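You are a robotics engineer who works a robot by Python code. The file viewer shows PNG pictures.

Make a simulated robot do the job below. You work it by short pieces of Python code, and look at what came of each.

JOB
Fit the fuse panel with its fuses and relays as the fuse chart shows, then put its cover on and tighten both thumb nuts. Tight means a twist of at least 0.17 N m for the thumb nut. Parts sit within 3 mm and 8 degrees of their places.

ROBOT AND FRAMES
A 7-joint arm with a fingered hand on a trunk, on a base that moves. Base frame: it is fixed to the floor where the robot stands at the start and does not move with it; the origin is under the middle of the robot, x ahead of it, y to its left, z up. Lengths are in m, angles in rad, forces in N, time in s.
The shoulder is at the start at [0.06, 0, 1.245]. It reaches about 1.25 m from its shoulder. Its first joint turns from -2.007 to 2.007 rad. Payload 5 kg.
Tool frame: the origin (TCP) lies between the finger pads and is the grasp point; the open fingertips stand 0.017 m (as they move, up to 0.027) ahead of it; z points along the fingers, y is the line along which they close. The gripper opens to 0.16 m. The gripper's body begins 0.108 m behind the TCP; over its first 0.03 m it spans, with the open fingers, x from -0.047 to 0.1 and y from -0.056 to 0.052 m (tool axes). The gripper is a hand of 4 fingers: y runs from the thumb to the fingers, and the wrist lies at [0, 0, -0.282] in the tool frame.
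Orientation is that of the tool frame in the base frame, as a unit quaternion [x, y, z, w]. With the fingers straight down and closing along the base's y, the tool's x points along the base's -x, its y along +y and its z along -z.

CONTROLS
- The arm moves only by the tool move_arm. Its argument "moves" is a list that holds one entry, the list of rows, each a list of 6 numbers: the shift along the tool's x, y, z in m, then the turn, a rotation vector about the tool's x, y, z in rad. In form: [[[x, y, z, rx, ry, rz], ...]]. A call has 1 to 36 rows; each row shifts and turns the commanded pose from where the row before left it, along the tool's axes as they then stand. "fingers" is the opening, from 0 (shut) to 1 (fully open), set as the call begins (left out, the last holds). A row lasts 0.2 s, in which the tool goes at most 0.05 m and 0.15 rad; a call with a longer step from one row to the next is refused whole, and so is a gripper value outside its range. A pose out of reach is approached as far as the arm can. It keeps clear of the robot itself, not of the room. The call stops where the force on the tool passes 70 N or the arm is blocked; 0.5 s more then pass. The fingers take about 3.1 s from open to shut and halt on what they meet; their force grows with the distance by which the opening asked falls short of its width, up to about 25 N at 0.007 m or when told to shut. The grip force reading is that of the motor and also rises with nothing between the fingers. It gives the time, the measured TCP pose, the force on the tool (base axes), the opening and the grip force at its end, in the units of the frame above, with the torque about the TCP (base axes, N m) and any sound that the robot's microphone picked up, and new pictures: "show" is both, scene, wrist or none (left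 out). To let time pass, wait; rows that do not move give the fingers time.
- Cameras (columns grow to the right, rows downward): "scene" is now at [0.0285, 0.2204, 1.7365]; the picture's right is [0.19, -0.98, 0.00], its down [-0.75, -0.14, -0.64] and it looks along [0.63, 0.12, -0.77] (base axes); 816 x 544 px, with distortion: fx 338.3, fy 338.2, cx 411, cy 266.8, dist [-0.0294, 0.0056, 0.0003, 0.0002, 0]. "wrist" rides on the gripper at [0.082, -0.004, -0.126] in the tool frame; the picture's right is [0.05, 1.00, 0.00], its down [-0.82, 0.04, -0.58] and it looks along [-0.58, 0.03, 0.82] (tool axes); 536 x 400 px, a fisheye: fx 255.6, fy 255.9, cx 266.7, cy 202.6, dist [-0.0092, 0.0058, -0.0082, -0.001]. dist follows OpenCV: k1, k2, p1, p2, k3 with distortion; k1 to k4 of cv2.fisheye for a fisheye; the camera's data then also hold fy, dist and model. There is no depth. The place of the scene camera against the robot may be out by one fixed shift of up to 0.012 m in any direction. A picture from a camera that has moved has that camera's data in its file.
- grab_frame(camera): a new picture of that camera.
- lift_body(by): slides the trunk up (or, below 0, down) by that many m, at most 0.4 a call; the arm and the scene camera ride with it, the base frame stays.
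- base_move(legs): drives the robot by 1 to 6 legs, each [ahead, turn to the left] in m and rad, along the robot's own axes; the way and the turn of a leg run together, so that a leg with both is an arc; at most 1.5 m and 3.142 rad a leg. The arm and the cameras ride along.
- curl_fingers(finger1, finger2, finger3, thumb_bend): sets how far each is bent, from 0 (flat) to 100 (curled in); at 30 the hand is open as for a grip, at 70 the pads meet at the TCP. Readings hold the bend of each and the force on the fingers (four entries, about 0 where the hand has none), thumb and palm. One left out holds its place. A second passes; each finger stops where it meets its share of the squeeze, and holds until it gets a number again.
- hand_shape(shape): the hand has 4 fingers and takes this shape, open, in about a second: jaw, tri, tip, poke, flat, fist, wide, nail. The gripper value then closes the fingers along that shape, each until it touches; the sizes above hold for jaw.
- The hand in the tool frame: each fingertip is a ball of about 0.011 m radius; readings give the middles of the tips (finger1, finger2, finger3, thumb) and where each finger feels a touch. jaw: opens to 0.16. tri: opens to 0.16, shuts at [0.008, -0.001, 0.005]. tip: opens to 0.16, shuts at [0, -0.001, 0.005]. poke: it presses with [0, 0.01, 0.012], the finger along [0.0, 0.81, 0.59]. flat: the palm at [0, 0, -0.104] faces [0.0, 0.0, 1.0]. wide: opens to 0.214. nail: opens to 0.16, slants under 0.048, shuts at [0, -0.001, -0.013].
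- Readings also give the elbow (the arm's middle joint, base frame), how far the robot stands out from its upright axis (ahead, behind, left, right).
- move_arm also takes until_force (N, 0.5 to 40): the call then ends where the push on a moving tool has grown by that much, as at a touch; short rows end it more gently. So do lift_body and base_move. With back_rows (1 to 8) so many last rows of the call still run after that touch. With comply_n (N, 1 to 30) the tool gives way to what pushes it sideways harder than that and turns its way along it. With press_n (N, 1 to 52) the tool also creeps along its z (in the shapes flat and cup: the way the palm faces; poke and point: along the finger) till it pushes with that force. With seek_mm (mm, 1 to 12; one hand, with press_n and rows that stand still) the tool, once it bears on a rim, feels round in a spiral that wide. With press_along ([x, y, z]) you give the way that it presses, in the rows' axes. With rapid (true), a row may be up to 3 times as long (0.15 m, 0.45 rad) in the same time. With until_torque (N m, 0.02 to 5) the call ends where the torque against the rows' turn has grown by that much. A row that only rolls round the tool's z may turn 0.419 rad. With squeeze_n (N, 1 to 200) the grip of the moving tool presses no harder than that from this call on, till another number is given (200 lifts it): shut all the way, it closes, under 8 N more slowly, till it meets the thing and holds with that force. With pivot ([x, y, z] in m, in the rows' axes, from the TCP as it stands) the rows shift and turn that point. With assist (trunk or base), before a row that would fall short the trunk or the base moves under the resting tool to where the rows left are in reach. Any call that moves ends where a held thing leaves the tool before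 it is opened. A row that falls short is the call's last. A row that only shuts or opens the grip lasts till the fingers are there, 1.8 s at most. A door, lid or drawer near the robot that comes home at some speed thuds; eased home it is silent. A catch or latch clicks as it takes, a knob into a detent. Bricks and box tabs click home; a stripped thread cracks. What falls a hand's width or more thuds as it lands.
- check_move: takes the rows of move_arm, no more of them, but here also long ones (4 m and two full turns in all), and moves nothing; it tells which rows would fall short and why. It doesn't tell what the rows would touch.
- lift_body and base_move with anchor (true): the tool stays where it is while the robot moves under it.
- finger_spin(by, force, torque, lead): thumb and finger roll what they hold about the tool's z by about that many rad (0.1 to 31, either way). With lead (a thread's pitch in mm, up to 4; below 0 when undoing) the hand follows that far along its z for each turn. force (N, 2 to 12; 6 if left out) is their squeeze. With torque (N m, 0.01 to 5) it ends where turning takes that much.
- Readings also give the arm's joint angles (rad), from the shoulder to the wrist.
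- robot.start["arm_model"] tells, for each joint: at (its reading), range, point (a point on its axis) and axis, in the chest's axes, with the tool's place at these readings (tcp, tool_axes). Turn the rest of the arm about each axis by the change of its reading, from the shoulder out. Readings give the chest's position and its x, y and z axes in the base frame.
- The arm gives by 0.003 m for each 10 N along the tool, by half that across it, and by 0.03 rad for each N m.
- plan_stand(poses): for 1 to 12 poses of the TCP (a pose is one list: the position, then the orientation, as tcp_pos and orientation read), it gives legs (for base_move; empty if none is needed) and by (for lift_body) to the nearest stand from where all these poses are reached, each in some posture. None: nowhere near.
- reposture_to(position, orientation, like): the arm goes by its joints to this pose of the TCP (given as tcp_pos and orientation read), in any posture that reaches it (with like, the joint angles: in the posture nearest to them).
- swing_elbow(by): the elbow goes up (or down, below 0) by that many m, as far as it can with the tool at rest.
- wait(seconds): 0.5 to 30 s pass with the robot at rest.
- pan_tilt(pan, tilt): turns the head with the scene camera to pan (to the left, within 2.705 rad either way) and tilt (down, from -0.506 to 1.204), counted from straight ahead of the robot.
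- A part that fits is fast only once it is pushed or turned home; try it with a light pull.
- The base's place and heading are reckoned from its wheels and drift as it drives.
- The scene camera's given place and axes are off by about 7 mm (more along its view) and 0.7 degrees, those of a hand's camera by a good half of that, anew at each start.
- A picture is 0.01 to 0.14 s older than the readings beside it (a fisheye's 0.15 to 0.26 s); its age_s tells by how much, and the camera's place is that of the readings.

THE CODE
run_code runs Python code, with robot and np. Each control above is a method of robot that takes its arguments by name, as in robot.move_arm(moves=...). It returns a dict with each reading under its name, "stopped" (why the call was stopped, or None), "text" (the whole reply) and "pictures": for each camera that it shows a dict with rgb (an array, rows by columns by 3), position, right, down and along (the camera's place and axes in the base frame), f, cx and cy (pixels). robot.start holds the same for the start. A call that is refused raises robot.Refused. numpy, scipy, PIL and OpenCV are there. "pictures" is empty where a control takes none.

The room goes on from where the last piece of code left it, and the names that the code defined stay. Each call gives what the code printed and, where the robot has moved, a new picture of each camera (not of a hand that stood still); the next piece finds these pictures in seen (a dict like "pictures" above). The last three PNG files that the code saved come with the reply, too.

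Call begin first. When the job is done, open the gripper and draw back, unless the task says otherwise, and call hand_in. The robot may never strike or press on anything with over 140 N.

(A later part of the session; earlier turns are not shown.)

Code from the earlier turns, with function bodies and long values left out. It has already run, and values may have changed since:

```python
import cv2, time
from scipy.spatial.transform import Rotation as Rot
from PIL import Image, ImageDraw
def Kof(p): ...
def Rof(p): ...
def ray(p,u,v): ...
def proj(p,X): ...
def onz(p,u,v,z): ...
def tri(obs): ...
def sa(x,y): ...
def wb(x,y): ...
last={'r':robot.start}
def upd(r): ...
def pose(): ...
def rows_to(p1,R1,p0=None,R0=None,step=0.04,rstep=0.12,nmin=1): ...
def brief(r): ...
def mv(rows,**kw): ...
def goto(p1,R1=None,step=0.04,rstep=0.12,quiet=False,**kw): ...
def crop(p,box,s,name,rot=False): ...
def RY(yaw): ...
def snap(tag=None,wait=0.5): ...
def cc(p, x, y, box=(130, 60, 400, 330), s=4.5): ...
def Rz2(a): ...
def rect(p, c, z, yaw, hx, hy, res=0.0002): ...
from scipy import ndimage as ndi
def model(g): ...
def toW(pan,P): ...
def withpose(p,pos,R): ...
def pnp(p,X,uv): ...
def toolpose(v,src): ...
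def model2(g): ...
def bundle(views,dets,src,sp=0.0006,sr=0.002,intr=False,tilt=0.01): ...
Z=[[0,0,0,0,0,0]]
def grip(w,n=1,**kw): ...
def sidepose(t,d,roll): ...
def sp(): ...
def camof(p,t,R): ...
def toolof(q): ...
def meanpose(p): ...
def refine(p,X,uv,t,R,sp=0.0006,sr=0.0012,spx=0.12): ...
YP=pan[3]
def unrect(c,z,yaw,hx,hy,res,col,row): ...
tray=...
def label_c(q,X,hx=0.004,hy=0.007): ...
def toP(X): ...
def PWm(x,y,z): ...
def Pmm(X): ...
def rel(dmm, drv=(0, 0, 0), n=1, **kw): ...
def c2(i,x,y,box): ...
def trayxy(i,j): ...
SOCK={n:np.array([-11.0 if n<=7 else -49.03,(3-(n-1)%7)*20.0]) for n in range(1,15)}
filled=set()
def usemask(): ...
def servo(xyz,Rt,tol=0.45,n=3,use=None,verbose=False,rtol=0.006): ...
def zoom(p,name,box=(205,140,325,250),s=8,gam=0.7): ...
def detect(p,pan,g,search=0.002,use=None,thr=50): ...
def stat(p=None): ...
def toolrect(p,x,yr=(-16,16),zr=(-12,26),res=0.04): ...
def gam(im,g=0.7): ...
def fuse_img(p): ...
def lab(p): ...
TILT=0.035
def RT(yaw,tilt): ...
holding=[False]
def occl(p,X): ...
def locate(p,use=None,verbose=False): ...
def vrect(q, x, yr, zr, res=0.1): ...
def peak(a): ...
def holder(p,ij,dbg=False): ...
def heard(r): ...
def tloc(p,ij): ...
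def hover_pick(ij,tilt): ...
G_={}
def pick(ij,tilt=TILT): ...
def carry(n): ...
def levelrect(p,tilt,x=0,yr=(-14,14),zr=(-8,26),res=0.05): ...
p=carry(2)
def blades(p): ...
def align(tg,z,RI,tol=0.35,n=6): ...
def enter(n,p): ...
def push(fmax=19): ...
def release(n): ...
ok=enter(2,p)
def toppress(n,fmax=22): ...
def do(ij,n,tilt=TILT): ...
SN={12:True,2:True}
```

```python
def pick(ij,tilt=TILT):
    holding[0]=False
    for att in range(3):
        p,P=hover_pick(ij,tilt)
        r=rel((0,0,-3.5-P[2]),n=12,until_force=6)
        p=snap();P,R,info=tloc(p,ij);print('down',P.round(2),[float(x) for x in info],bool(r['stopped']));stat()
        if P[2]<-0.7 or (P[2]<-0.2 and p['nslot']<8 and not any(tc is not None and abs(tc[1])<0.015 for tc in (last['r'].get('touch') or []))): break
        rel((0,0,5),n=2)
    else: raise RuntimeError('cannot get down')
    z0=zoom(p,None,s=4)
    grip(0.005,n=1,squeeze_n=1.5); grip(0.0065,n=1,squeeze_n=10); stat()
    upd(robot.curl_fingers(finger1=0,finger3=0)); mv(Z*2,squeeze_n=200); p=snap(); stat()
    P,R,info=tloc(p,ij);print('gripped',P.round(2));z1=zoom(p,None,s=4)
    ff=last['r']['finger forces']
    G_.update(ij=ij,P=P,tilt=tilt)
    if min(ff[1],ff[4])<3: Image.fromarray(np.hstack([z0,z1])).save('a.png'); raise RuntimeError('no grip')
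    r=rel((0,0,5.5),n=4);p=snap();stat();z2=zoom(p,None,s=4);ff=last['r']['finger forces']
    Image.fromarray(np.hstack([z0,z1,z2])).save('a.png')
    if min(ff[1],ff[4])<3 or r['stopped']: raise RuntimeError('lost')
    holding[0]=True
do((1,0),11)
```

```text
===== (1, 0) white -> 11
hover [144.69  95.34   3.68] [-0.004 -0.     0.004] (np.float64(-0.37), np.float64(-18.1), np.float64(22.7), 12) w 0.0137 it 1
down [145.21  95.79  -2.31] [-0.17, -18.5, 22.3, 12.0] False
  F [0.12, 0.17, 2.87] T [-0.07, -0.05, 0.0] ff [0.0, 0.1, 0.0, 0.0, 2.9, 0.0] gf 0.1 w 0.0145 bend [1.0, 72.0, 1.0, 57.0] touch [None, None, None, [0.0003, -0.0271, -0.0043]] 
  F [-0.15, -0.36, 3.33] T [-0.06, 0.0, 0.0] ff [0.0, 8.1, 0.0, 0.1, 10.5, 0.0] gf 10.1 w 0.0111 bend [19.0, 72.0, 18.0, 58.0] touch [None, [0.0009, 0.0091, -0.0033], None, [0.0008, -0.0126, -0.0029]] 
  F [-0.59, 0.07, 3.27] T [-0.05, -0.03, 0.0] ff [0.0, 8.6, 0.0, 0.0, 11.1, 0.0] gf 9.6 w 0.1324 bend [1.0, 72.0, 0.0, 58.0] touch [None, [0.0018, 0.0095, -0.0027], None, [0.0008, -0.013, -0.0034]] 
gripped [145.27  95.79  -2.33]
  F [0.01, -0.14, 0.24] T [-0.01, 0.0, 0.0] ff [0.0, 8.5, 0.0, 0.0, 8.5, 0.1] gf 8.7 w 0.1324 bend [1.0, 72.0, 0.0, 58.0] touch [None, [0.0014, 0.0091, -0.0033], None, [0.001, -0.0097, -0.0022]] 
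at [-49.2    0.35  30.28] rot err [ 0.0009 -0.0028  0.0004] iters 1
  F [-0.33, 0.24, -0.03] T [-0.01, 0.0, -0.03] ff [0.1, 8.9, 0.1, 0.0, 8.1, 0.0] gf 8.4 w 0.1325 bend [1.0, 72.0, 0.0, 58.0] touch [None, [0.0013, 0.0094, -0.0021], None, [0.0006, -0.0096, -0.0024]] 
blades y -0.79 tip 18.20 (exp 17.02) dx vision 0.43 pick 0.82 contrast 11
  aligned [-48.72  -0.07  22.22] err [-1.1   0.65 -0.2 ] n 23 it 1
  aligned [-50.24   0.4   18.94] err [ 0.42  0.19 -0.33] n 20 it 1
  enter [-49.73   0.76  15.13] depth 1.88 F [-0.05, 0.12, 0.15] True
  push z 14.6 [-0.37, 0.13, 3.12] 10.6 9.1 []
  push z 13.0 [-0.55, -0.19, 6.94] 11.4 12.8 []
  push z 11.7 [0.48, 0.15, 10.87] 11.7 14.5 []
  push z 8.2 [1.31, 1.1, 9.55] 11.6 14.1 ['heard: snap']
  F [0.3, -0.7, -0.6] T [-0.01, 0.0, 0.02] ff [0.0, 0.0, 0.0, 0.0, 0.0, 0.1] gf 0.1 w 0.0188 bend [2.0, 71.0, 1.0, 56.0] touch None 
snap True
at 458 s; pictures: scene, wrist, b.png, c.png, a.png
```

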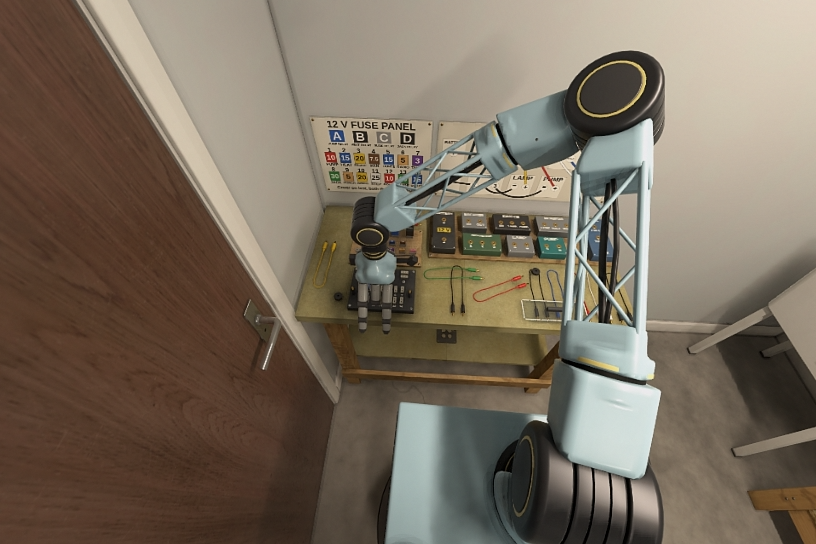

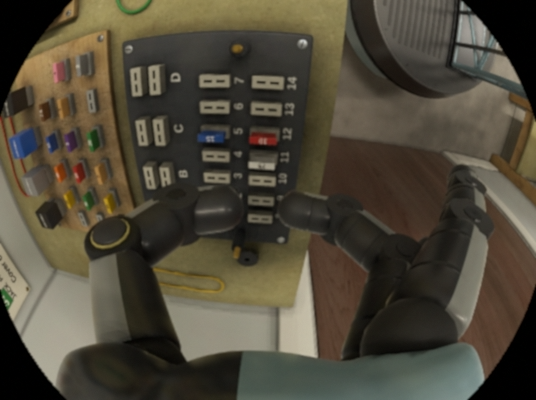

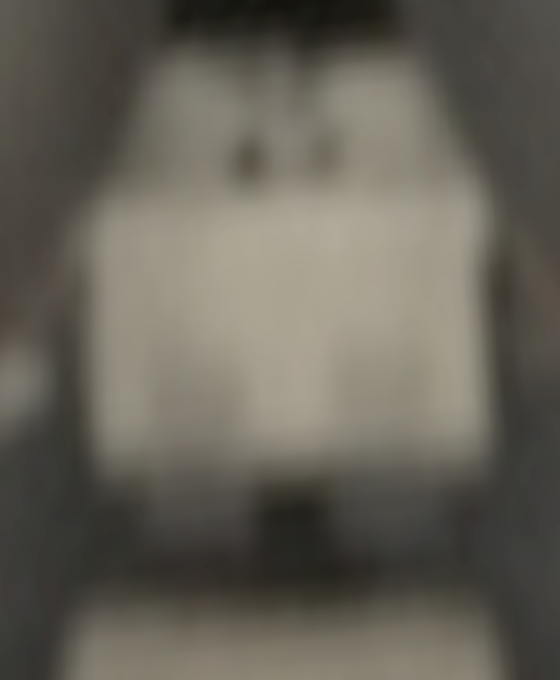

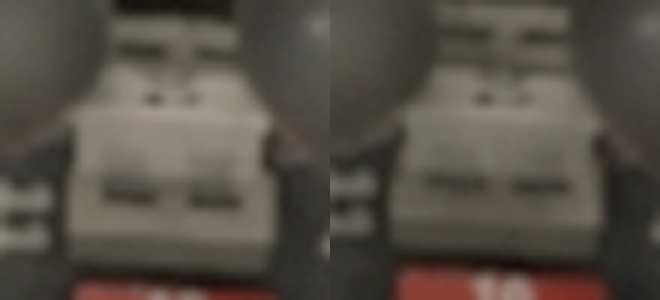

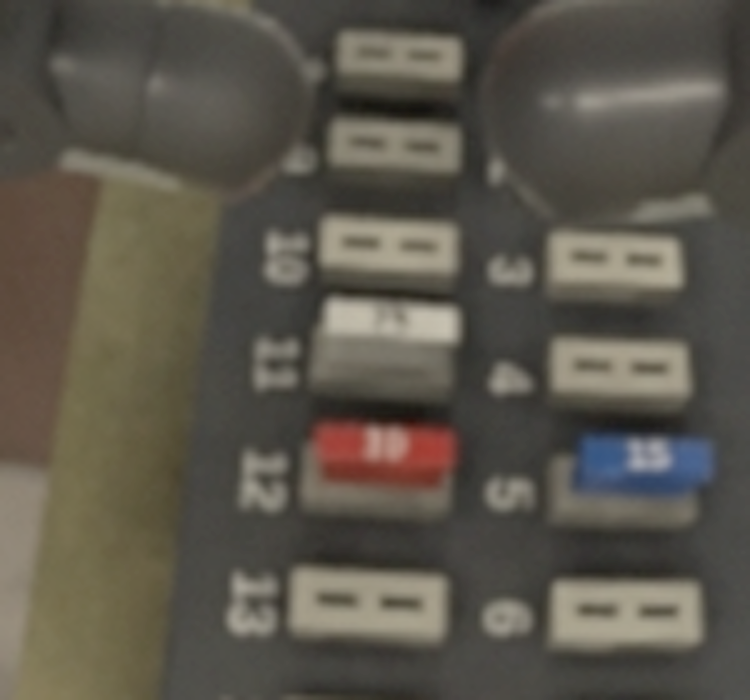

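```python
do((2,1),3)
do((0,1),10)
```

```text
===== (2, 1) yellow -> 3
hover [112.26  59.45   3.09] [0.001 0.002 0.004] (np.float64(-0.04), np.float64(-17.8), np.float64(22.3), 18) w 0.014 it 2
down [112.35  59.87  -2.48] [-0.07, -18.9, 22.7, 18.0] False
  F [-0.25, 0.28, 4.84] T [-0.11, -0.04, 0.01] ff [0.1, 0.0, 0.0, 0.0, 4.2, 0.0] gf 0.0 w 0.0138 bend [2.0, 72.0, 1.0, 58.0] touch [None, None, None, [0.0006, -0.0256, -0.0034]] 
  F [0.0, 0.57, 4.14] T [-0.05, -0.05, -0.01] ff [0.0, 5.1, 0.1, 0.0, 7.0, 0.1] gf 4.6 w 0.0127 bend [12.0, 72.0, 11.0, 58.0] touch [None, [-0.0001, 0.0085, -0.0048], None, [0.0006, -0.0175, -0.0026]] 
  F [0.47, 0.03, 4.38] T [-0.06, -0.03, 0.01] ff [0.1, 5.2, 0.1, 0.1, 7.0, 0.0] gf 5.5 w 0.1333 bend [0.0, 72.0, 0.0, 58.0] touch [None, [-0.0003, 0.0083, -0.0054], None, [-0.0001, -0.0175, -0.003]] 
gripped [112.34  59.98  -2.62]
  F [-0.39, -0.15, -0.15] T [-0.02, 0.0, 0.03] ff [0.1, 5.8, 0.0, 0.0, 3.6, 0.0] gf 4.7 w 0.1332 bend [0.0, 72.0, 0.0, 58.0] touch [None, [0.0005, 0.0089, -0.0038], None, [0.0001, -0.0096, -0.0034]] 
at [-11.74  20.07  30.  ] rot err [ 0.0004 -0.0024  0.0039] iters 1
  F [-0.37, 0.04, 0.19] T [-0.01, 0.01, 0.06] ff [0.1, 5.9, 0.1, 0.0, 3.4, 0.0] gf 4.8 w 0.1332 bend [0.0, 72.0, 0.0, 58.0] touch [None, [0.0007, 0.009, -0.0037], None, [-0.0009, -0.0095, -0.0033]] 
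blades y -0.28 tip 17.00 (exp 16.73) dx vision -0.10 pick -0.01 contrast 23
  aligned [-11.16  20.07  21.78] err [-0.12 -0.14 -0.05] n 22 it 1
  aligned [-11.57  19.79  18.49] err [ 0.29  0.14 -0.17] n 22 it 4
  enter [-11.46  19.68  14.61] depth 2.12 F [-0.69, -0.19, 1.67] False
  push z 13.5 [-0.9, -0.16, 5.32] 6.5 7.1 []
  push z 11.5 [0.24, -0.04, 7.28] 5.7 11.6 []
  push z 9.9 [2.02, 0.91, 9.67] 5.4 15.0 []
  push z 7.8 [3.01, 1.94, 9.54] 4.9 14.0 []
  push z 6.4 [2.59, 0.9, 12.88] 5.9 14.6 []
  push z 6.5 [2.73, 1.93, 17.14] 7.1 17.7 []
  push z 4.2 [3.02, 0.4, 17.99] 7.0 19.2 ['heard: snap']
  F [-0.6, 0.2, 0.4] T [0.0, -0.01, -0.03] ff [0.0, 0.0, 0.1, 0.1, 0.0, 0.0] gf 0.1 w 0.0176 bend [1.0, 71.0, 1.0, 56.0] touch None 
snap True
===== (0, 1) yellow -> 10
hover [176.5   59.16   3.3 ] [ 0.003  0.001 -0.002] (np.float64(0.06), np.float64(-18.8), np.float64(21.5), 0) w 0.0134 it 3
down [176.77  60.06  -1.57] [0.68, -16.5, 22.1, 0.0] False
  F [0.18, 0.43, 2.46] T [-0.1, 0.0, -0.01] ff [0.0, 0.1, 0.1, 0.0, 2.8, 0.0] gf 0.0 w 0.0137 bend [1.0, 72.0, 2.0, 57.0] touch [None, None, None, [0.0008, -0.0277, -0.0027]] 
  F [0.28, -0.6, 2.56] T [-0.06, -0.04, -0.04] ff [0.1, 11.6, 0.1, 0.1, 11.5, 0.0] gf 10.1 w 0.0117 bend [18.0, 73.0, 18.0, 58.0] touch [None, [0.0002, 0.0095, -0.0038], None, [0.0, -0.0149, -0.0024]] 
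  F [-0.1, -1.0, 2.83] T [-0.07, 0.01, 0.0] ff [0.0, 11.3, 0.1, 0.0, 10.0, 0.0] gf 10.7 w 0.1323 bend [0.0, 73.0, 0.0, 58.0] touch [None, [0.0004, 0.0091, -0.0044], None, [-0.0001, -0.0143, -0.0031]] 
gripped [176.73  59.6   -1.73]
  F [-1.6, 0.13, 0.31] T [0.02, 0.06, -0.01] ff [0.0, 15.5, 0.0, 0.0, 6.4, 0.0] gf 11.2 w 0.1322 bend [0.0, 72.0, 0.0, 58.0] touch [None, [-0.0005, 0.0086, -0.004], None, [0.0021, -0.0105, -0.0024]] 
at [-49.15  19.31  30.51] rot err [ 0.0026 -0.0024 -0.0002] iters 0
  F [0.21, 0.16, 0.01] T [0.0, 0.05, 0.01] ff [0.1, 13.3, 0.0, 0.0, 6.6, 0.0] gf 9.8 w 0.1321 bend [0.0, 72.0, 0.0, 58.0] touch [None, [0.0001, 0.009, -0.0039], None, [0.0014, -0.0098, -0.0017]] 
blades y -0.47 tip 16.87 (exp 17.62) dx vision -0.71 pick 0.18 contrast 13
  aligned [-49.78  20.03  22.  ] err [ 0.29 -0.39  0.62] n 22 it 1
  aligned [-49.51  19.35  19.12] err [0.01 0.29 0.1 ] n 24 it 1
  enter [-49.28  20.15  15.69] depth 1.94 F [-0.08, -0.39, 2.68] False
  push z 14.4 [-0.01, 0.4, 5.41] 18.4 8.4 []
  push z 13.6 [-0.5, 0.49, 7.79] 16.0 10.9 []
  push z 11.2 [-0.48, 0.43, 10.61] 18.8 11.5 []
  push z 9.5 [0.37, 0.62, 10.96] 16.9 14.6 ['heard: snap']
  F [0.8, -0.4, -0.1] T [0.04, 0.02, -0.02] ff [0.0, 0.1, 0.0, 0.0, 0.0, 0.0] gf 0.0 w 0.0189 bend [0.0, 71.0, 0.0, 56.0] touch None 
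snap True
at 548 s; pictures: scene, wrist, b.png, c.png, a.png
```

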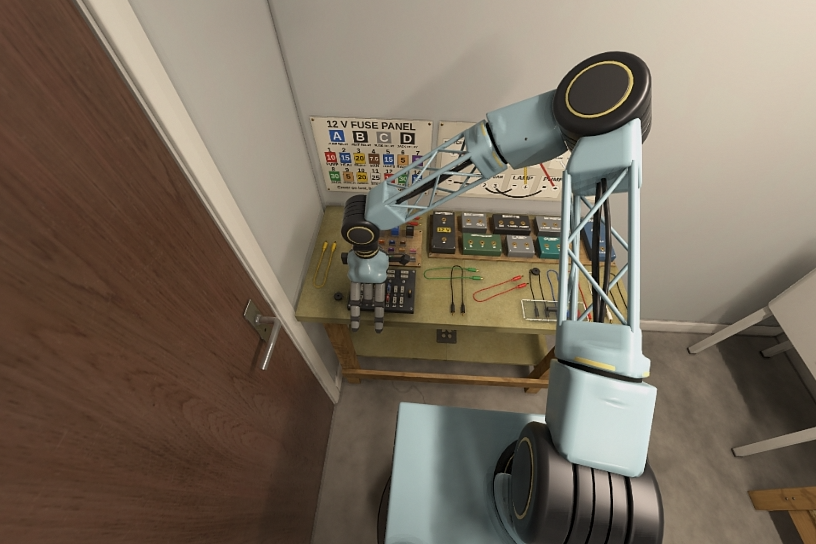

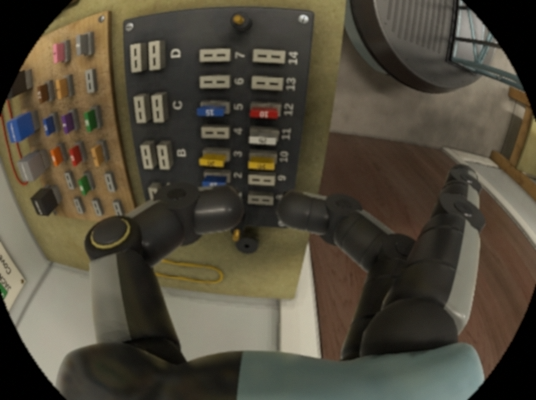

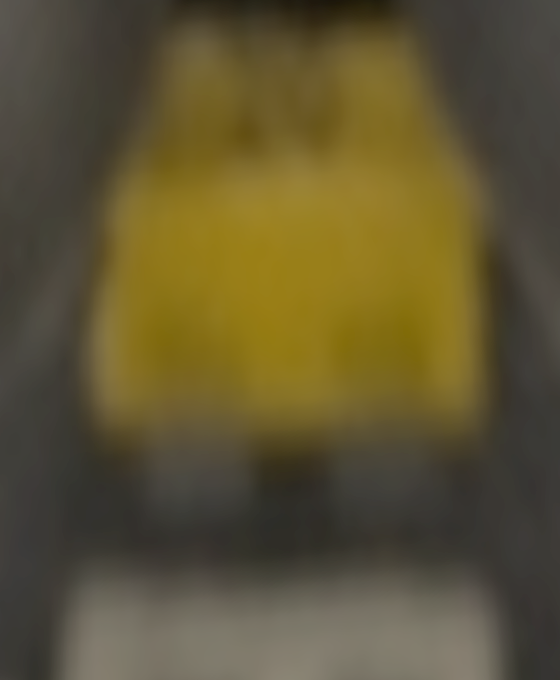

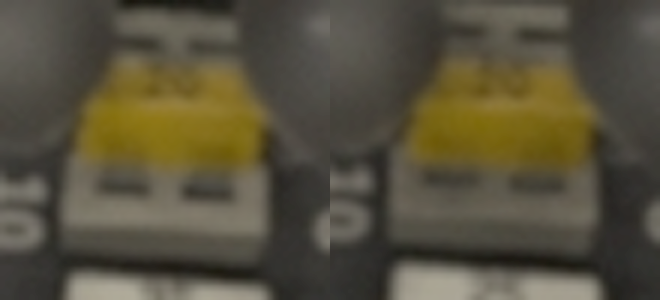

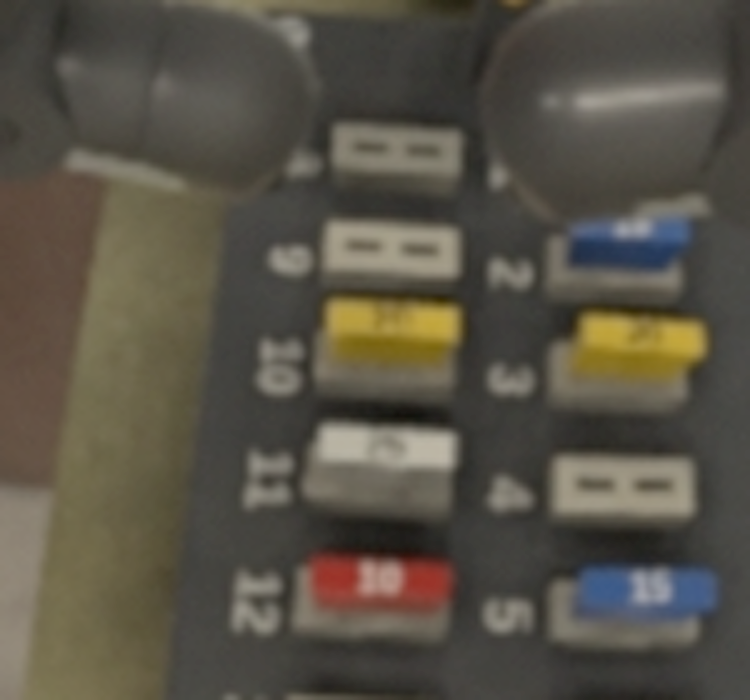

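```python
def pick(ij,tilt=TILT):
    holding[0]=False
    for att in range(3):
        p,P=hover_pick(ij,tilt)
        r=rel((0,0,-3.2-P[2]),n=12,until_force=6)
        p=snap();P,R,info=tloc(p,ij);print('down',P.round(2),[float(x) for x in info],bool(r['stopped']));stat()
        if P[2]<-0.7 or (P[2]<-0.2 and p['nslot']<8 and not any(tc is not None and abs(tc[1])<0.015 for tc in (last['r'].get('touch') or []))): break
        rel((0,0,5),n=2)
    else: raise RuntimeError('cannot get down')
    z0=zoom(p,None,s=4)
    grip(0.005,n=1,squeeze_n=1.5); r=grip(0.0065,n=1,squeeze_n=10); stat()
    if r['gripper_force']<7.5: upd(robot.wait(seconds=0.5)); stat()
    upd(robot.curl_fingers(finger1=0,finger3=0)); mv(Z*2,squeeze_n=200); p=snap()
    P,R,info=tloc(p,ij);print('gripped',P.round(2));z1=zoom(p,None,s=4)
    ff=last['r']['finger forces']
    G_.update(ij=ij,P=P,tilt=tilt)
    if min(ff[1],ff[4])<3: Image.fromarray(np.hstack([z0,z1])).save('a.png'); raise RuntimeError('no grip')
    r=rel((0,0,5.5),n=4);p=snap();stat();z2=zoom(p,None,s=4);ff=last['r']['finger forces']
    Image.fromarray(np.hstack([z0,z1,z2])).save('a.png')
    if min(ff[1],ff[4])<3 or r['stopped']: raise RuntimeError('lost')
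    holding[0]=True
do((2,2),6)
do((1,1),13)
```

```text
===== (2, 2) tan -> 6
hover [112.41  23.2    3.32] [-0.004 -0.003  0.   ] (np.float64(-0.14), np.float64(-17.2), np.float64(22.4), 16) w 0.014 it 4
down [112.08  24.35  -1.45] [-0.35, -17.4, 21.9, 16.0] False
  F [-0.1, 0.41, 0.31] T [0.0, 0.01, -0.04] ff [0.0, 0.0, 0.0, 0.0, 0.3, 0.0] gf 0.2 w 0.014 bend [2.0, 72.0, 1.0, 57.0] touch [None, None, None, [-0.0002, -0.0269, -0.0033]] 
  F [-0.25, -0.5, -0.26] T [0.03, -0.02, 0.0] ff [0.0, 7.6, 0.1, 0.0, 7.3, 0.0] gf 9.7 w 0.0108 bend [18.0, 73.0, 18.0, 58.0] touch [None, [0.0, 0.0086, -0.0029], None, [0.0004, -0.0097, -0.0017]] 
gripped [112.33  23.11  -1.1 ]
Traceback (most recent call last):
  File "code57", line 23, in <module>
    do((2,2),6)
    ~~^^^^^^^^^
  File "code54", line 14, in do
    pick(ij,tilt); p=carry(n)
    ~~~~^^^^^^^^^
  File "code57", line 18, in pick
    if min(ff[1],ff[4])<3: Image.fromarray(np.hstack([z0,z1])).save('a.png'); raise RuntimeError('no grip')
                                                                              ^^^^^^^^^^^^^^^^^^^^^^^^^^^^^
RuntimeError: no grip
at 564 s; pictures: scene, wrist, a.png
```

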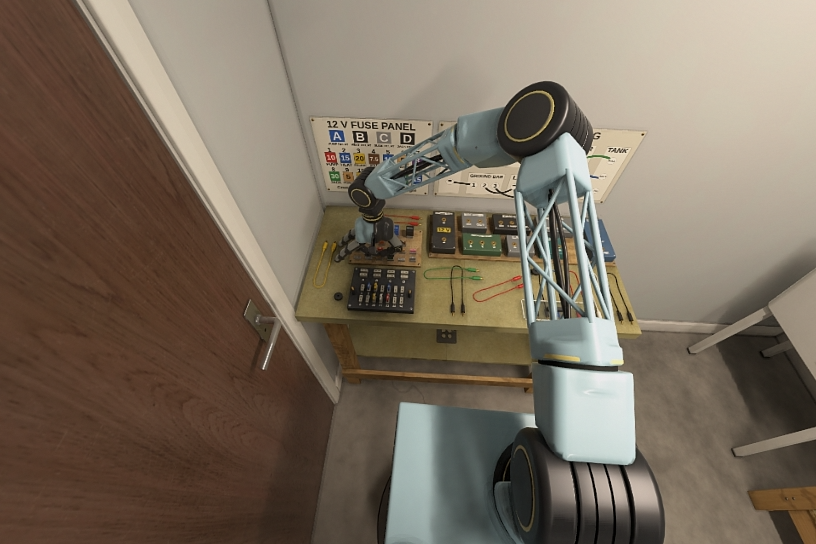

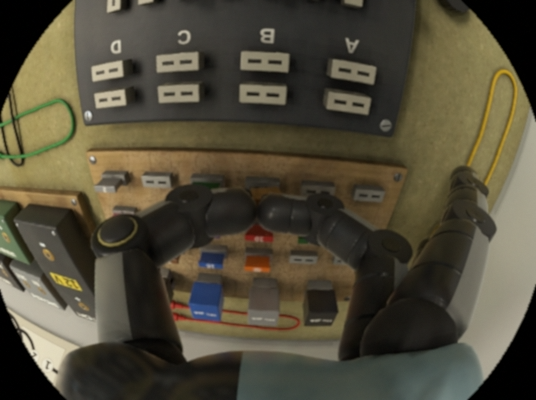

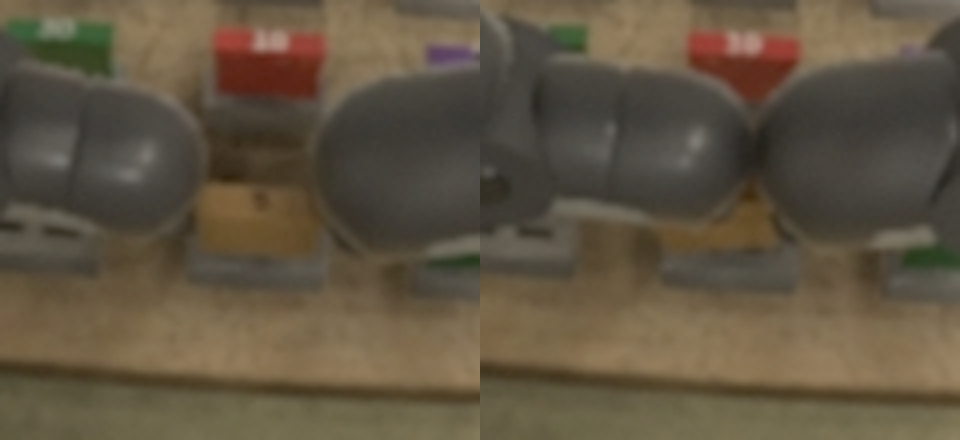

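```python
stat()
r=rel((0,0,8),n=3); r=rel((0,0,42),n=2)
upd(robot.hand_shape(shape='nail')); r=grip(0.0143,n=14,squeeze_n=200); stat()
def pick(ij,tilt=TILT,zgoal=-2.1):
    holding[0]=False
    for att in range(3):
        p,P=hover_pick(ij,tilt)
        r=rel((0,0,-3.3-P[2]),n=12,until_force=6)
        for k in range(4):
            p=snap();P,R,info=tloc(p,ij);print('down',P.round(2),[float(x) for x in info],bool(r['stopped']));stat()
            F=last['r']['mean force'][2]
            if F>4 or (P[2]<zgoal and F>1.2) or P[2]<zgoal-0.6 or k==3: break
            r=rel((0,0,-0.9),n=2)
        own=any(tc is not None and abs(tc[1])<0.015 for tc in (last['r'].get('touch') or []))
        if P[2]<-1.3 or (P[2]<-0.5 and p['nslot']<8 and not own): break
        rel((0,0,5),n=2)
    else: raise RuntimeError('cannot get down')
    z0=zoom(p,None,s=4)
    grip(0.005,n=1,squeeze_n=1.5); r=grip(0.0065,n=1,squeeze_n=9); stat()
    if r['gripper_force']<6.5: upd(robot.wait(seconds=0.5)); stat()
    upd(robot.curl_fingers(finger1=0,finger3=0)); mv(Z*2,squeeze_n=200); p=snap(); stat()
    P,R,info=tloc(p,ij);print('gripped',P.round(2));z1=zoom(p,None,s=4)
    ff=last['r']['finger forces']
    G_.update(ij=ij,P=P,tilt=tilt)
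    if min(ff[1],ff[4])<3: Image.fromarray(np.hstack([z0,z1])).save('a.png'); raise RuntimeError('no grip')
    r=rel((0,0,5),n=4);p=snap(wait=2.0);stat();z2=zoom(p,None,s=4);ff=last['r']['finger forces']
    Image.fromarray(np.hstack([z0,z1,z2])).save('a.png')
    if min(ff[1],ff[4])<3 or r['stopped']: raise RuntimeError('lost')
    holding[0]=True
r=goto(PWm(*trayxy(2,2),16),RT(YP,TILT),step=0.02)
do((2,2),6)
```

```text
F [-0.27, -2.36, 3.2] T [0.02, 0.0, -0.02] ff [0.0, 2.5, 0.0, 0.0, 3.1, 0.1] gf 2.3 w 0.129 bend [1.0, 76.0, 0.0, 89.0] touch [None, [-0.0008, -0.0013, -0.0068], None, [0.0003, -0.0043, -0.0056]] 
  F [0.09, 0.07, -0.09] T [0.01, -0.04, 0.01] ff [0.1, 0.0, 0.0, 0.0, 0.0, 0.0] gf 0.1 w 0.0145 bend [2.0, 72.0, 3.0, 57.0] touch None 
t 571.8 pos [0.7372, 0.5534, 0.8932] q [-0.12, 0.993, -0.016, -0.001] F [-0.4, 0.7, 0.7] T [-0.01, -0.01, -0.01] w 0.0145 ff [0.0, 0.0, 0.0, 0.0, 0.0, 0.0] stop None
===== (2, 2) tan -> 6
hover [111.53  23.36   2.69] [-0.003 -0.003  0.   ] (np.float64(-0.55), np.float64(-17.9), np.float64(21.9), 16) w 0.0145 it 1
down [112.09  22.36  -2.11] [-0.05, -17.9, 22.7, 16.0] False
  F [-0.35, -0.29, 3.38] T [-0.07, 0.02, 0.04] ff [0.0, 0.0, 0.0, 0.0, 3.3, 0.1] gf 0.3 w 0.0139 bend [2.0, 72.0, 3.0, 58.0] touch [None, None, None, [-0.0004, -0.0259, -0.0032]] 
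  F [0.02, 0.69, 2.77] T [-0.05, -0.03, 0.01] ff [0.0, 7.6, 0.1, 0.0, 8.2, 0.0] gf 9.1 w 0.0112 bend [13.0, 72.0, 15.0, 58.0] touch [None, [-0.0001, 0.0085, -0.0031], None, [0.0006, -0.013, -0.0029]] 
  F [-0.36, 2.12, 2.47] T [-0.05, 0.01, -0.05] ff [0.1, 9.1, 0.0, 0.1, 9.9, 0.1] gf 9.8 w 0.1315 bend [0.0, 73.0, 1.0, 59.0] touch [None, [-0.0005, 0.0095, -0.0036], None, [-0.0002, -0.0099, -0.0031]] 
gripped [112.08  23.07  -2.41]
  F [-0.07, 0.23, 0.12] T [0.0, -0.01, 0.01] ff [0.0, 8.3, 0.0, 0.0, 11.6, 0.1] gf 10.3 w 0.1315 bend [0.0, 73.0, 1.0, 59.0] touch [None, [-0.0002, 0.0077, -0.0041], None, [-0.0004, -0.0107, -0.0028]] 
at [-11.25 -40.01  31.01] rot err [ 0.0028 -0.0025 -0.0014] iters 1
  F [0.21, -0.1, -0.4] T [-0.05, -0.03, 0.01] ff [0.0, 8.6, 0.0, 0.0, 13.3, 0.0] gf 11.0 w 0.1315 bend [0.0, 73.0, 1.0, 59.0] touch [None, [-0.0004, 0.008, -0.0042], None, [-0.0004, -0.0101, -0.0015]] 
blades y -0.02 tip 16.93 (exp 16.94) dx vision -0.28 pick -0.27 contrast 28
  aligned [-10.68 -39.45  21.03] err [-0.33 -0.83  0.91] n 15 it 1
  aligned [-11.34 -40.24  18.69] err [ 0.32 -0.03 -0.15] n 16 it 2
  enter [-11.07 -40.29  15.02] depth 1.92 F [-0.85, 0.45, 0.27] True
  push z 14.5 [-0.41, -0.21, 4.63] 9.4 16.0 []
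  push z 13.3 [-0.37, 0.22, 7.13] 9.8 17.7 []
  push z 12.2 [0.81, 0.74, 7.32] 6.9 23.6 []
  push z 9.4 [4.06, 1.81, 8.13] 5.2 28.6 []
  push z 8.0 [3.08, 0.88, 13.78] 7.8 31.6 []
  push z 7.5 [4.63, 1.51, 17.45] 8.2 33.8 []
  push z 6.3 [4.45, 0.28, 19.5] 9.0 36.7 []
  F [-0.1, 0.5, 0.9] T [-0.04, -0.01, 0.01] ff [0.0, 0.0, 0.1, 0.0, 0.1, 0.1] gf 0.0 w 0.0183 bend [1.0, 71.0, 1.0, 56.0] touch None 
  aligned [-10.86 -40.22  20.72] err [-0.14  0.22  0.28] n 16 it 1
  top touch z 13.87 [0.76, -0.34, 2.56]
  push z 13.9 [-1.35, -0.89, 6.09] 5.1 0.4 ['heard: snap']
  top end z 12.44 [-1.12, -1.19, 5.89]
snap True
at 629 s; pictures: scene, wrist, b.png, c.png, a.png
```

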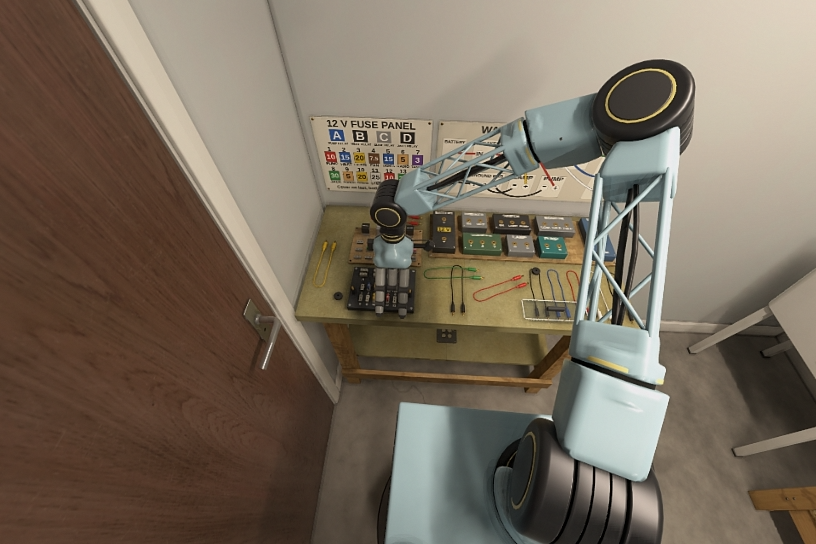

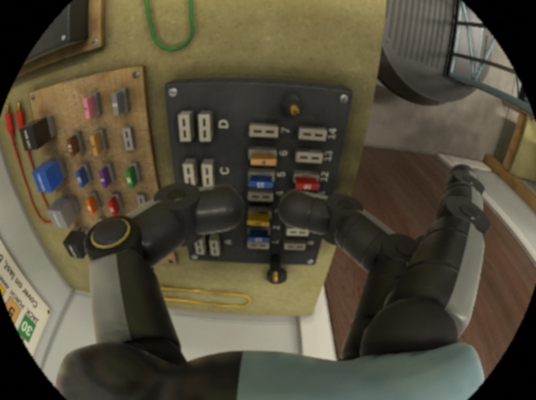

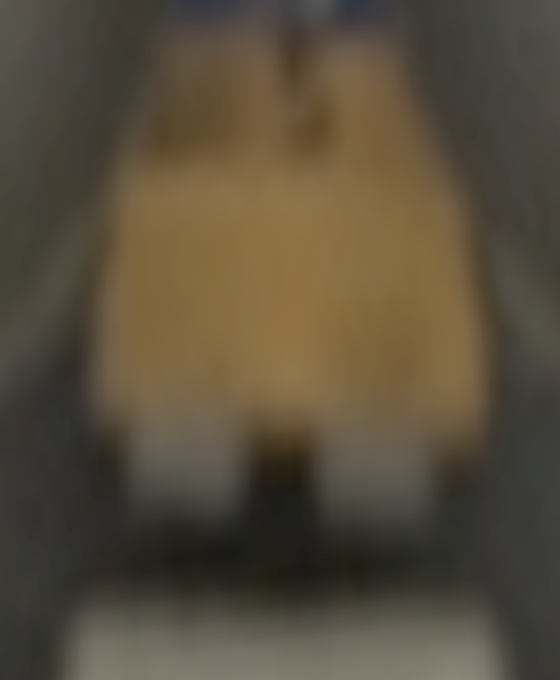

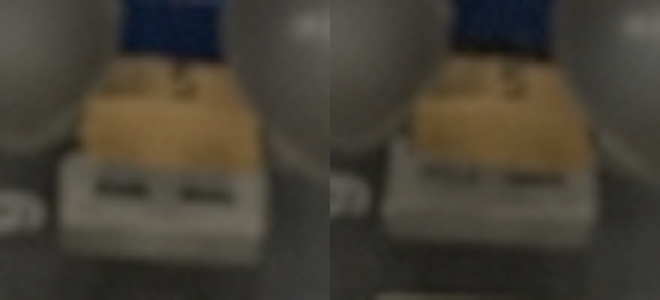

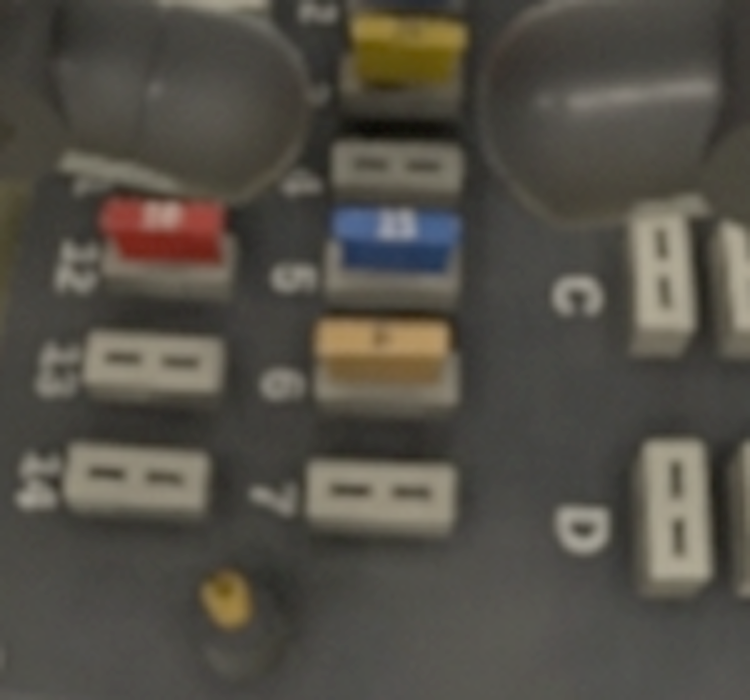

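```python
def do(ij,n,tilt=TILT,**kw):
    print('=====',ij,tray[ij],'->',n)
    pick(ij,tilt,**kw); p=carry(n)
    assert enter(n,p),'not entered'
    got=push(13); release(n)
    if not got: got=toppress(n)
    print('snap',got); SN[n]=got
do((1,1),13)
do((1,2),1)
```

```text
===== (1, 1) green -> 13
hover [144.74  59.21   2.9 ] [-0.001 -0.003 -0.003] (np.float64(-0.33), np.float64(-17.5), np.float64(22.3), 12) w 0.0128 it 3
down [144.84  59.2   -1.99] [-0.08, -17.2, 22.7, 12.0] False
  F [-0.39, 0.27, 0.92] T [-0.01, -0.03, 0.01] ff [0.0, 0.0, 0.0, 0.0, 0.9, 0.0] gf 0.2 w 0.0129 bend [2.0, 72.0, 1.0, 57.0] touch [None, None, None, [0.0005, -0.0268, -0.0037]] 
down [144.86  59.13  -2.27] [-0.04, -17.3, 22.7, 12.0] False
  F [-0.12, -0.21, 0.08] T [-0.04, 0.0, -0.02] ff [0.1, 0.1, 0.0, 0.0, 0.2, 0.0] gf 0.0 w 0.0138 bend [2.0, 72.0, 1.0, 57.0] touch None 
down [144.9   59.48  -3.06] [-0.02, -17.5, 22.7, 12.0] False
  F [0.28, 0.39, 1.36] T [-0.05, 0.0, -0.01] ff [0.0, 0.1, 0.0, 0.1, 1.1, 0.0] gf 0.0 w 0.013 bend [2.0, 72.0, 1.0, 58.0] touch [None, None, None, [-0.0002, -0.0265, -0.0035]] 
  F [-0.36, 0.64, 1.14] T [0.0, 0.02, 0.02] ff [0.0, 7.5, 0.0, 0.0, 6.3, 0.0] gf 9.2 w 0.0105 bend [15.0, 72.0, 12.0, 58.0] touch [None, [0.0006, 0.0079, -0.0024], None, [0.0014, -0.0101, -0.0021]] 
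  F [-0.51, 1.55, 1.26] T [-0.02, -0.01, 0.01] ff [0.1, 8.3, 0.0, 0.1, 6.7, 0.0] gf 8.1 w 0.1328 bend [0.0, 72.0, 5.0, 58.0] touch [None, [0.0016, 0.0083, -0.003], None, [0.0014, -0.0099, -0.0016]] 
gripped [144.88  59.63  -3.16]
  F [-0.67, 2.41, -0.26] T [0.03, -0.02, 0.0] ff [0.0, 8.3, 0.1, 0.0, 7.7, 0.1] gf 7.9 w 0.1328 bend [0.0, 73.0, 5.0, 58.0] touch [None, [0.0014, 0.0079, -0.003], None, [0.0011, -0.011, -0.0024]] 
at [-48.98 -39.89  30.31] rot err [-0.0013 -0.      0.0007] iters 1
  F [-0.31, 0.27, 0.01] T [-0.03, 0.0, -0.01] ff [0.0, 6.8, 0.0, 0.0, 12.9, 0.0] gf 10.0 w 0.1324 bend [0.0, 73.0, 0.0, 58.0] touch [None, [0.0004, 0.0084, -0.002], None, [0.0, -0.0102, -0.0044]] 
blades y -2.50 tip 19.17 (exp 16.19) dx vision 1.51 pick 0.43 contrast 19
  aligned [-52.05 -38.43  21.3 ] err [ 0.52 -0.49 -0.12] n 17 it 1
  aligned [-51.42 -38.71  17.67] err [-0.11 -0.22  0.11] n 13 it 2
  enter [-51.33 -38.66  15.51] depth 0.67 F [-0.09, -0.99, 0.39] True
  aligned [-51.77 -39.05  17.32] err [0.24 0.13 0.46] n 14 it 3
  enter [-51.06 -38.78  15.07] depth 1.12 F [-0.78, -0.99, 0.47] True
  aligned [-51.64 -38.51  18.14] err [ 0.11  0.19 -0.36] n 13 it 1
  enter [-51.64 -38.48  15.8 ] depth 0.39 F [-0.95, -0.78, 0.73] True
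  aligned [-51.65 -39.69  17.31] err [0.12 0.16 0.48] n 14 it 4
  enter [-51.67 -39.    15.46] depth 0.72 F [-0.34, -0.06, 0.37] True
Traceback (most recent call last):
  File "code59", line 9, in <module>
    do((1,1),13)
    ~~^^^^^^^^^^
  File "code59", line 5, in do
    assert enter(n,p),'not entered'
           ~~~~~^^^^^
AssertionError: not entered
at 686 s; pictures: scene, wrist, a.png, b.png, c.png
```

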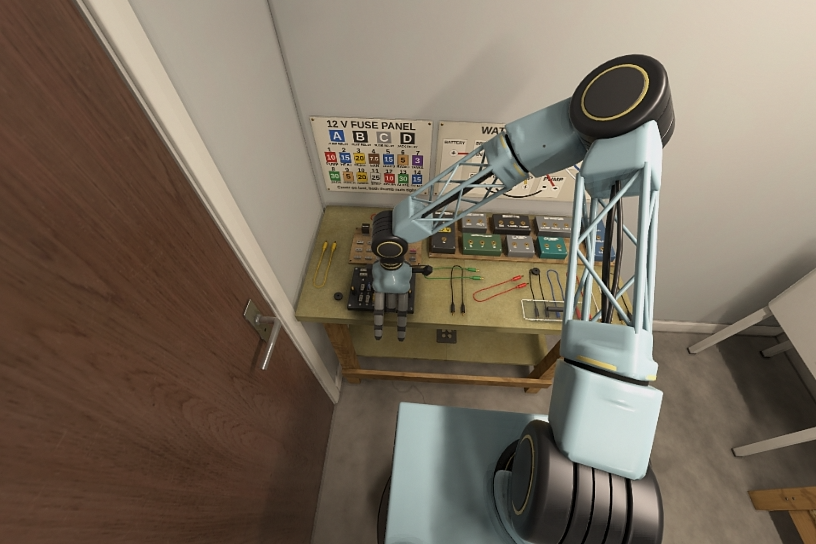

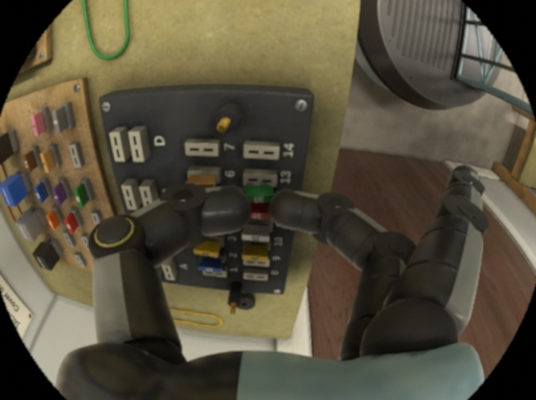

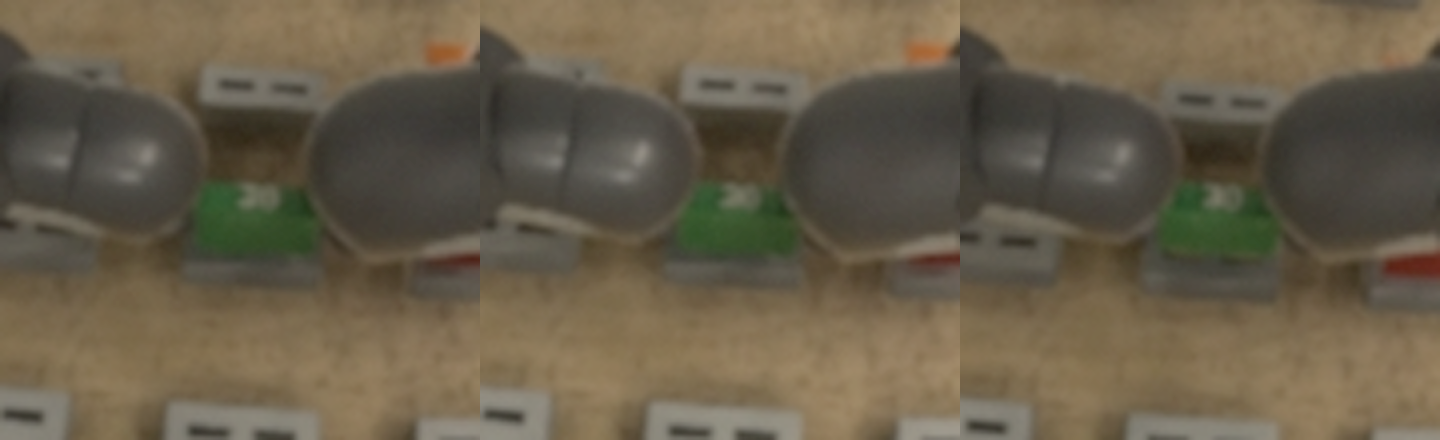

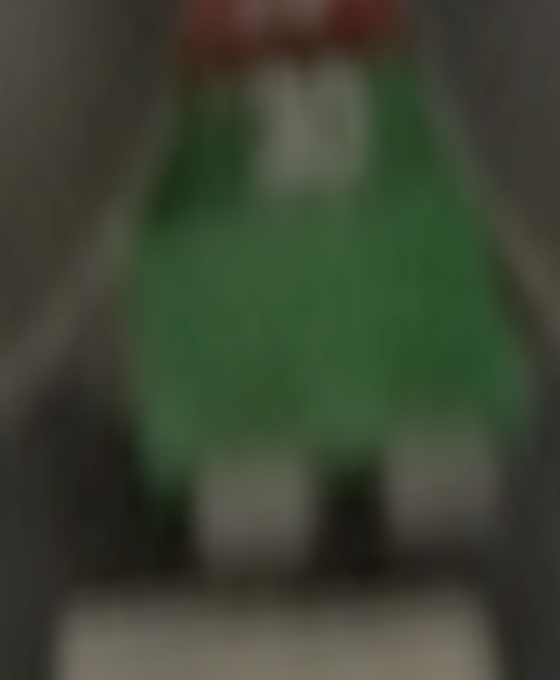

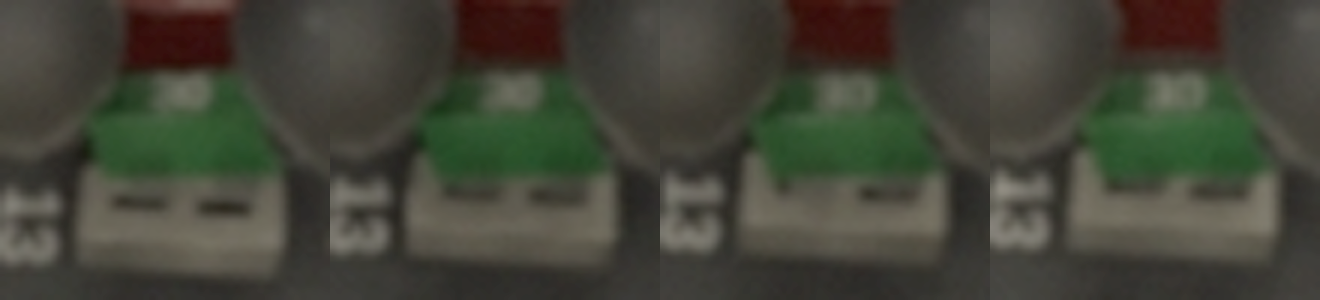

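```python
stat()
r=rel((0,0,10),n=4)
G_['tilt']=-0.052; RI=RT(YP+np.pi/2,G_['tilt'])
p=servo([*SOCK[13],30],RI,n=2,tol=1.0); stat()
print(blades(p)); Image.fromarray(gam(levelrect(p,G_['tilt']))).save('b.png')
```

```text
F [-0.8, 0.5, -0.6] T [-0.03, 0.0, 0.01] ff [0.0, 6.4, 0.1, 0.1, 11.7, 0.1] gf 8.9 w 0.1325 bend [0.0, 73.0, 0.0, 58.0] touch [None, [0.002, 0.0083, -0.0015], None, [0.0003, -0.0114, -0.0039]] 
at [-48.13 -39.77  29.5 ] rot err [-0.0022  0.0009 -0.0003] iters 1
  F [0.21, 0.23, 0.14] T [0.03, -0.01, 0.02] ff [0.0, 6.2, 0.0, 0.0, 12.0, 0.0] gf 8.9 w 0.1325 bend [0.0, 73.0, 0.0, 58.0] touch [None, [0.0021, 0.0081, -0.0017], None, [-0.0002, -0.0106, -0.0039]] 
blades y -2.50 tip 19.70 (exp 16.19) dx vision 1.82 pick 0.43 contrast 24
(np.float64(-2.5), np.float64(16.18583824176858), np.float64(1.822259610084455), np.float64(0.4344062851801027), np.float64(23.97593820871274))
at 689 s; pictures: scene, wrist, b.png
```

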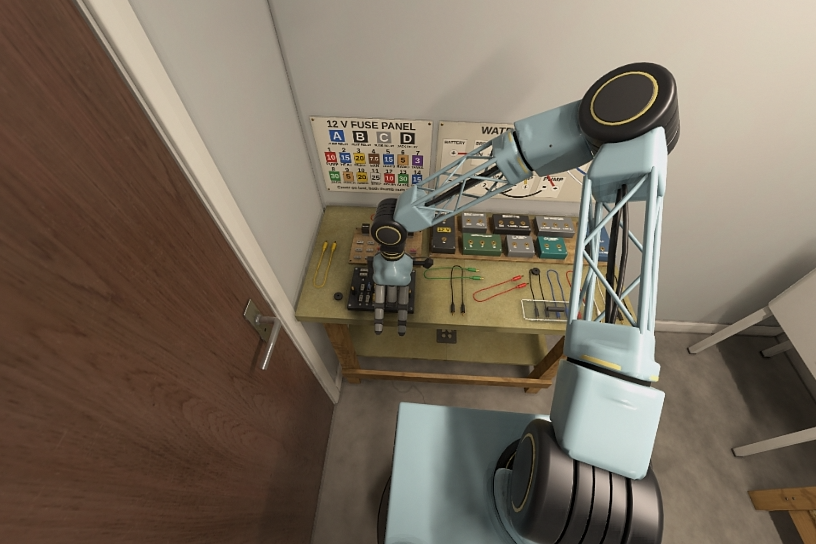

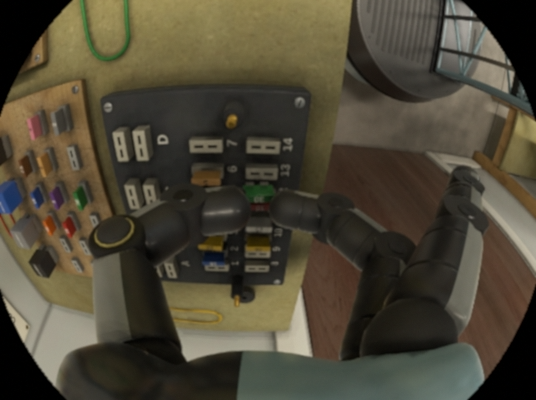

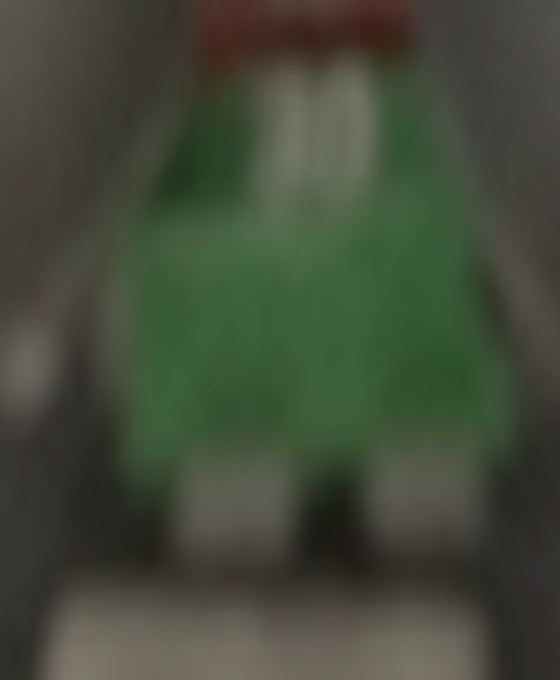

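```python
def enter2(n,RI,yc,dx,zt,offs=(0,0.5,-0.5)):
    zs=[]
    for att,oy in enumerate(offs):
        tg=SOCK[n]+np.array([yc,dx+oy])
        if att==0: align(tg,zt+5,RI,tol=0.6,n=2)
        p,P=align(tg,zt+1.8,RI); zs.append(zoom(p,None,box=(235,165,290,215),s=7))
        r=rel((0,0,zt-2.8-P[2]),n=9,until_force=4)
        p=snap();P=Pmm(locate(p)[0]);F=last['r']['mean force'];zs.append(zoom(p,None,box=(235,165,290,215),s=7))
        print('  enter',P.round(2),'depth %.2f'%(zt-P[2]),'F',F,bool(r['stopped']));stat()
        Image.fromarray(np.hstack(zs[-4:])).save('c.png')
        if (zt-P[2]>1.15 and F[2]<2.6) or zt-P[2]>1.7: return True
        rel((0,0,3),n=2)
    return False
G_['tilt']=-0.08; RI=RT(YP+np.pi/2-0.04,G_['tilt'])
print(enter2(13,RI,-2.05,1.35,17.1))
```

```text
aligned [-51.32 -38.07  22.37] err [ 0.24 -0.58 -0.27] n 15 it 2
  aligned [-51.02 -38.89  18.62] err [-0.06  0.24  0.28] n 10 it 1
  enter [-51.08 -39.21  15.68] depth 1.42 F [-0.84, 0.46, 0.49] True
  F [-0.84, 0.46, 0.49] T [0.01, 0.0, 0.01] ff [0.0, 7.2, 0.1, 0.1, 13.7, 0.0] gf 10.3 w 0.1325 bend [0.0, 73.0, 0.0, 58.0] touch [None, [0.0014, 0.0078, -0.0025], None, [0.0006, -0.011, -0.0041]] 
True
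at 697 s; pictures: scene, wrist, c.png
```

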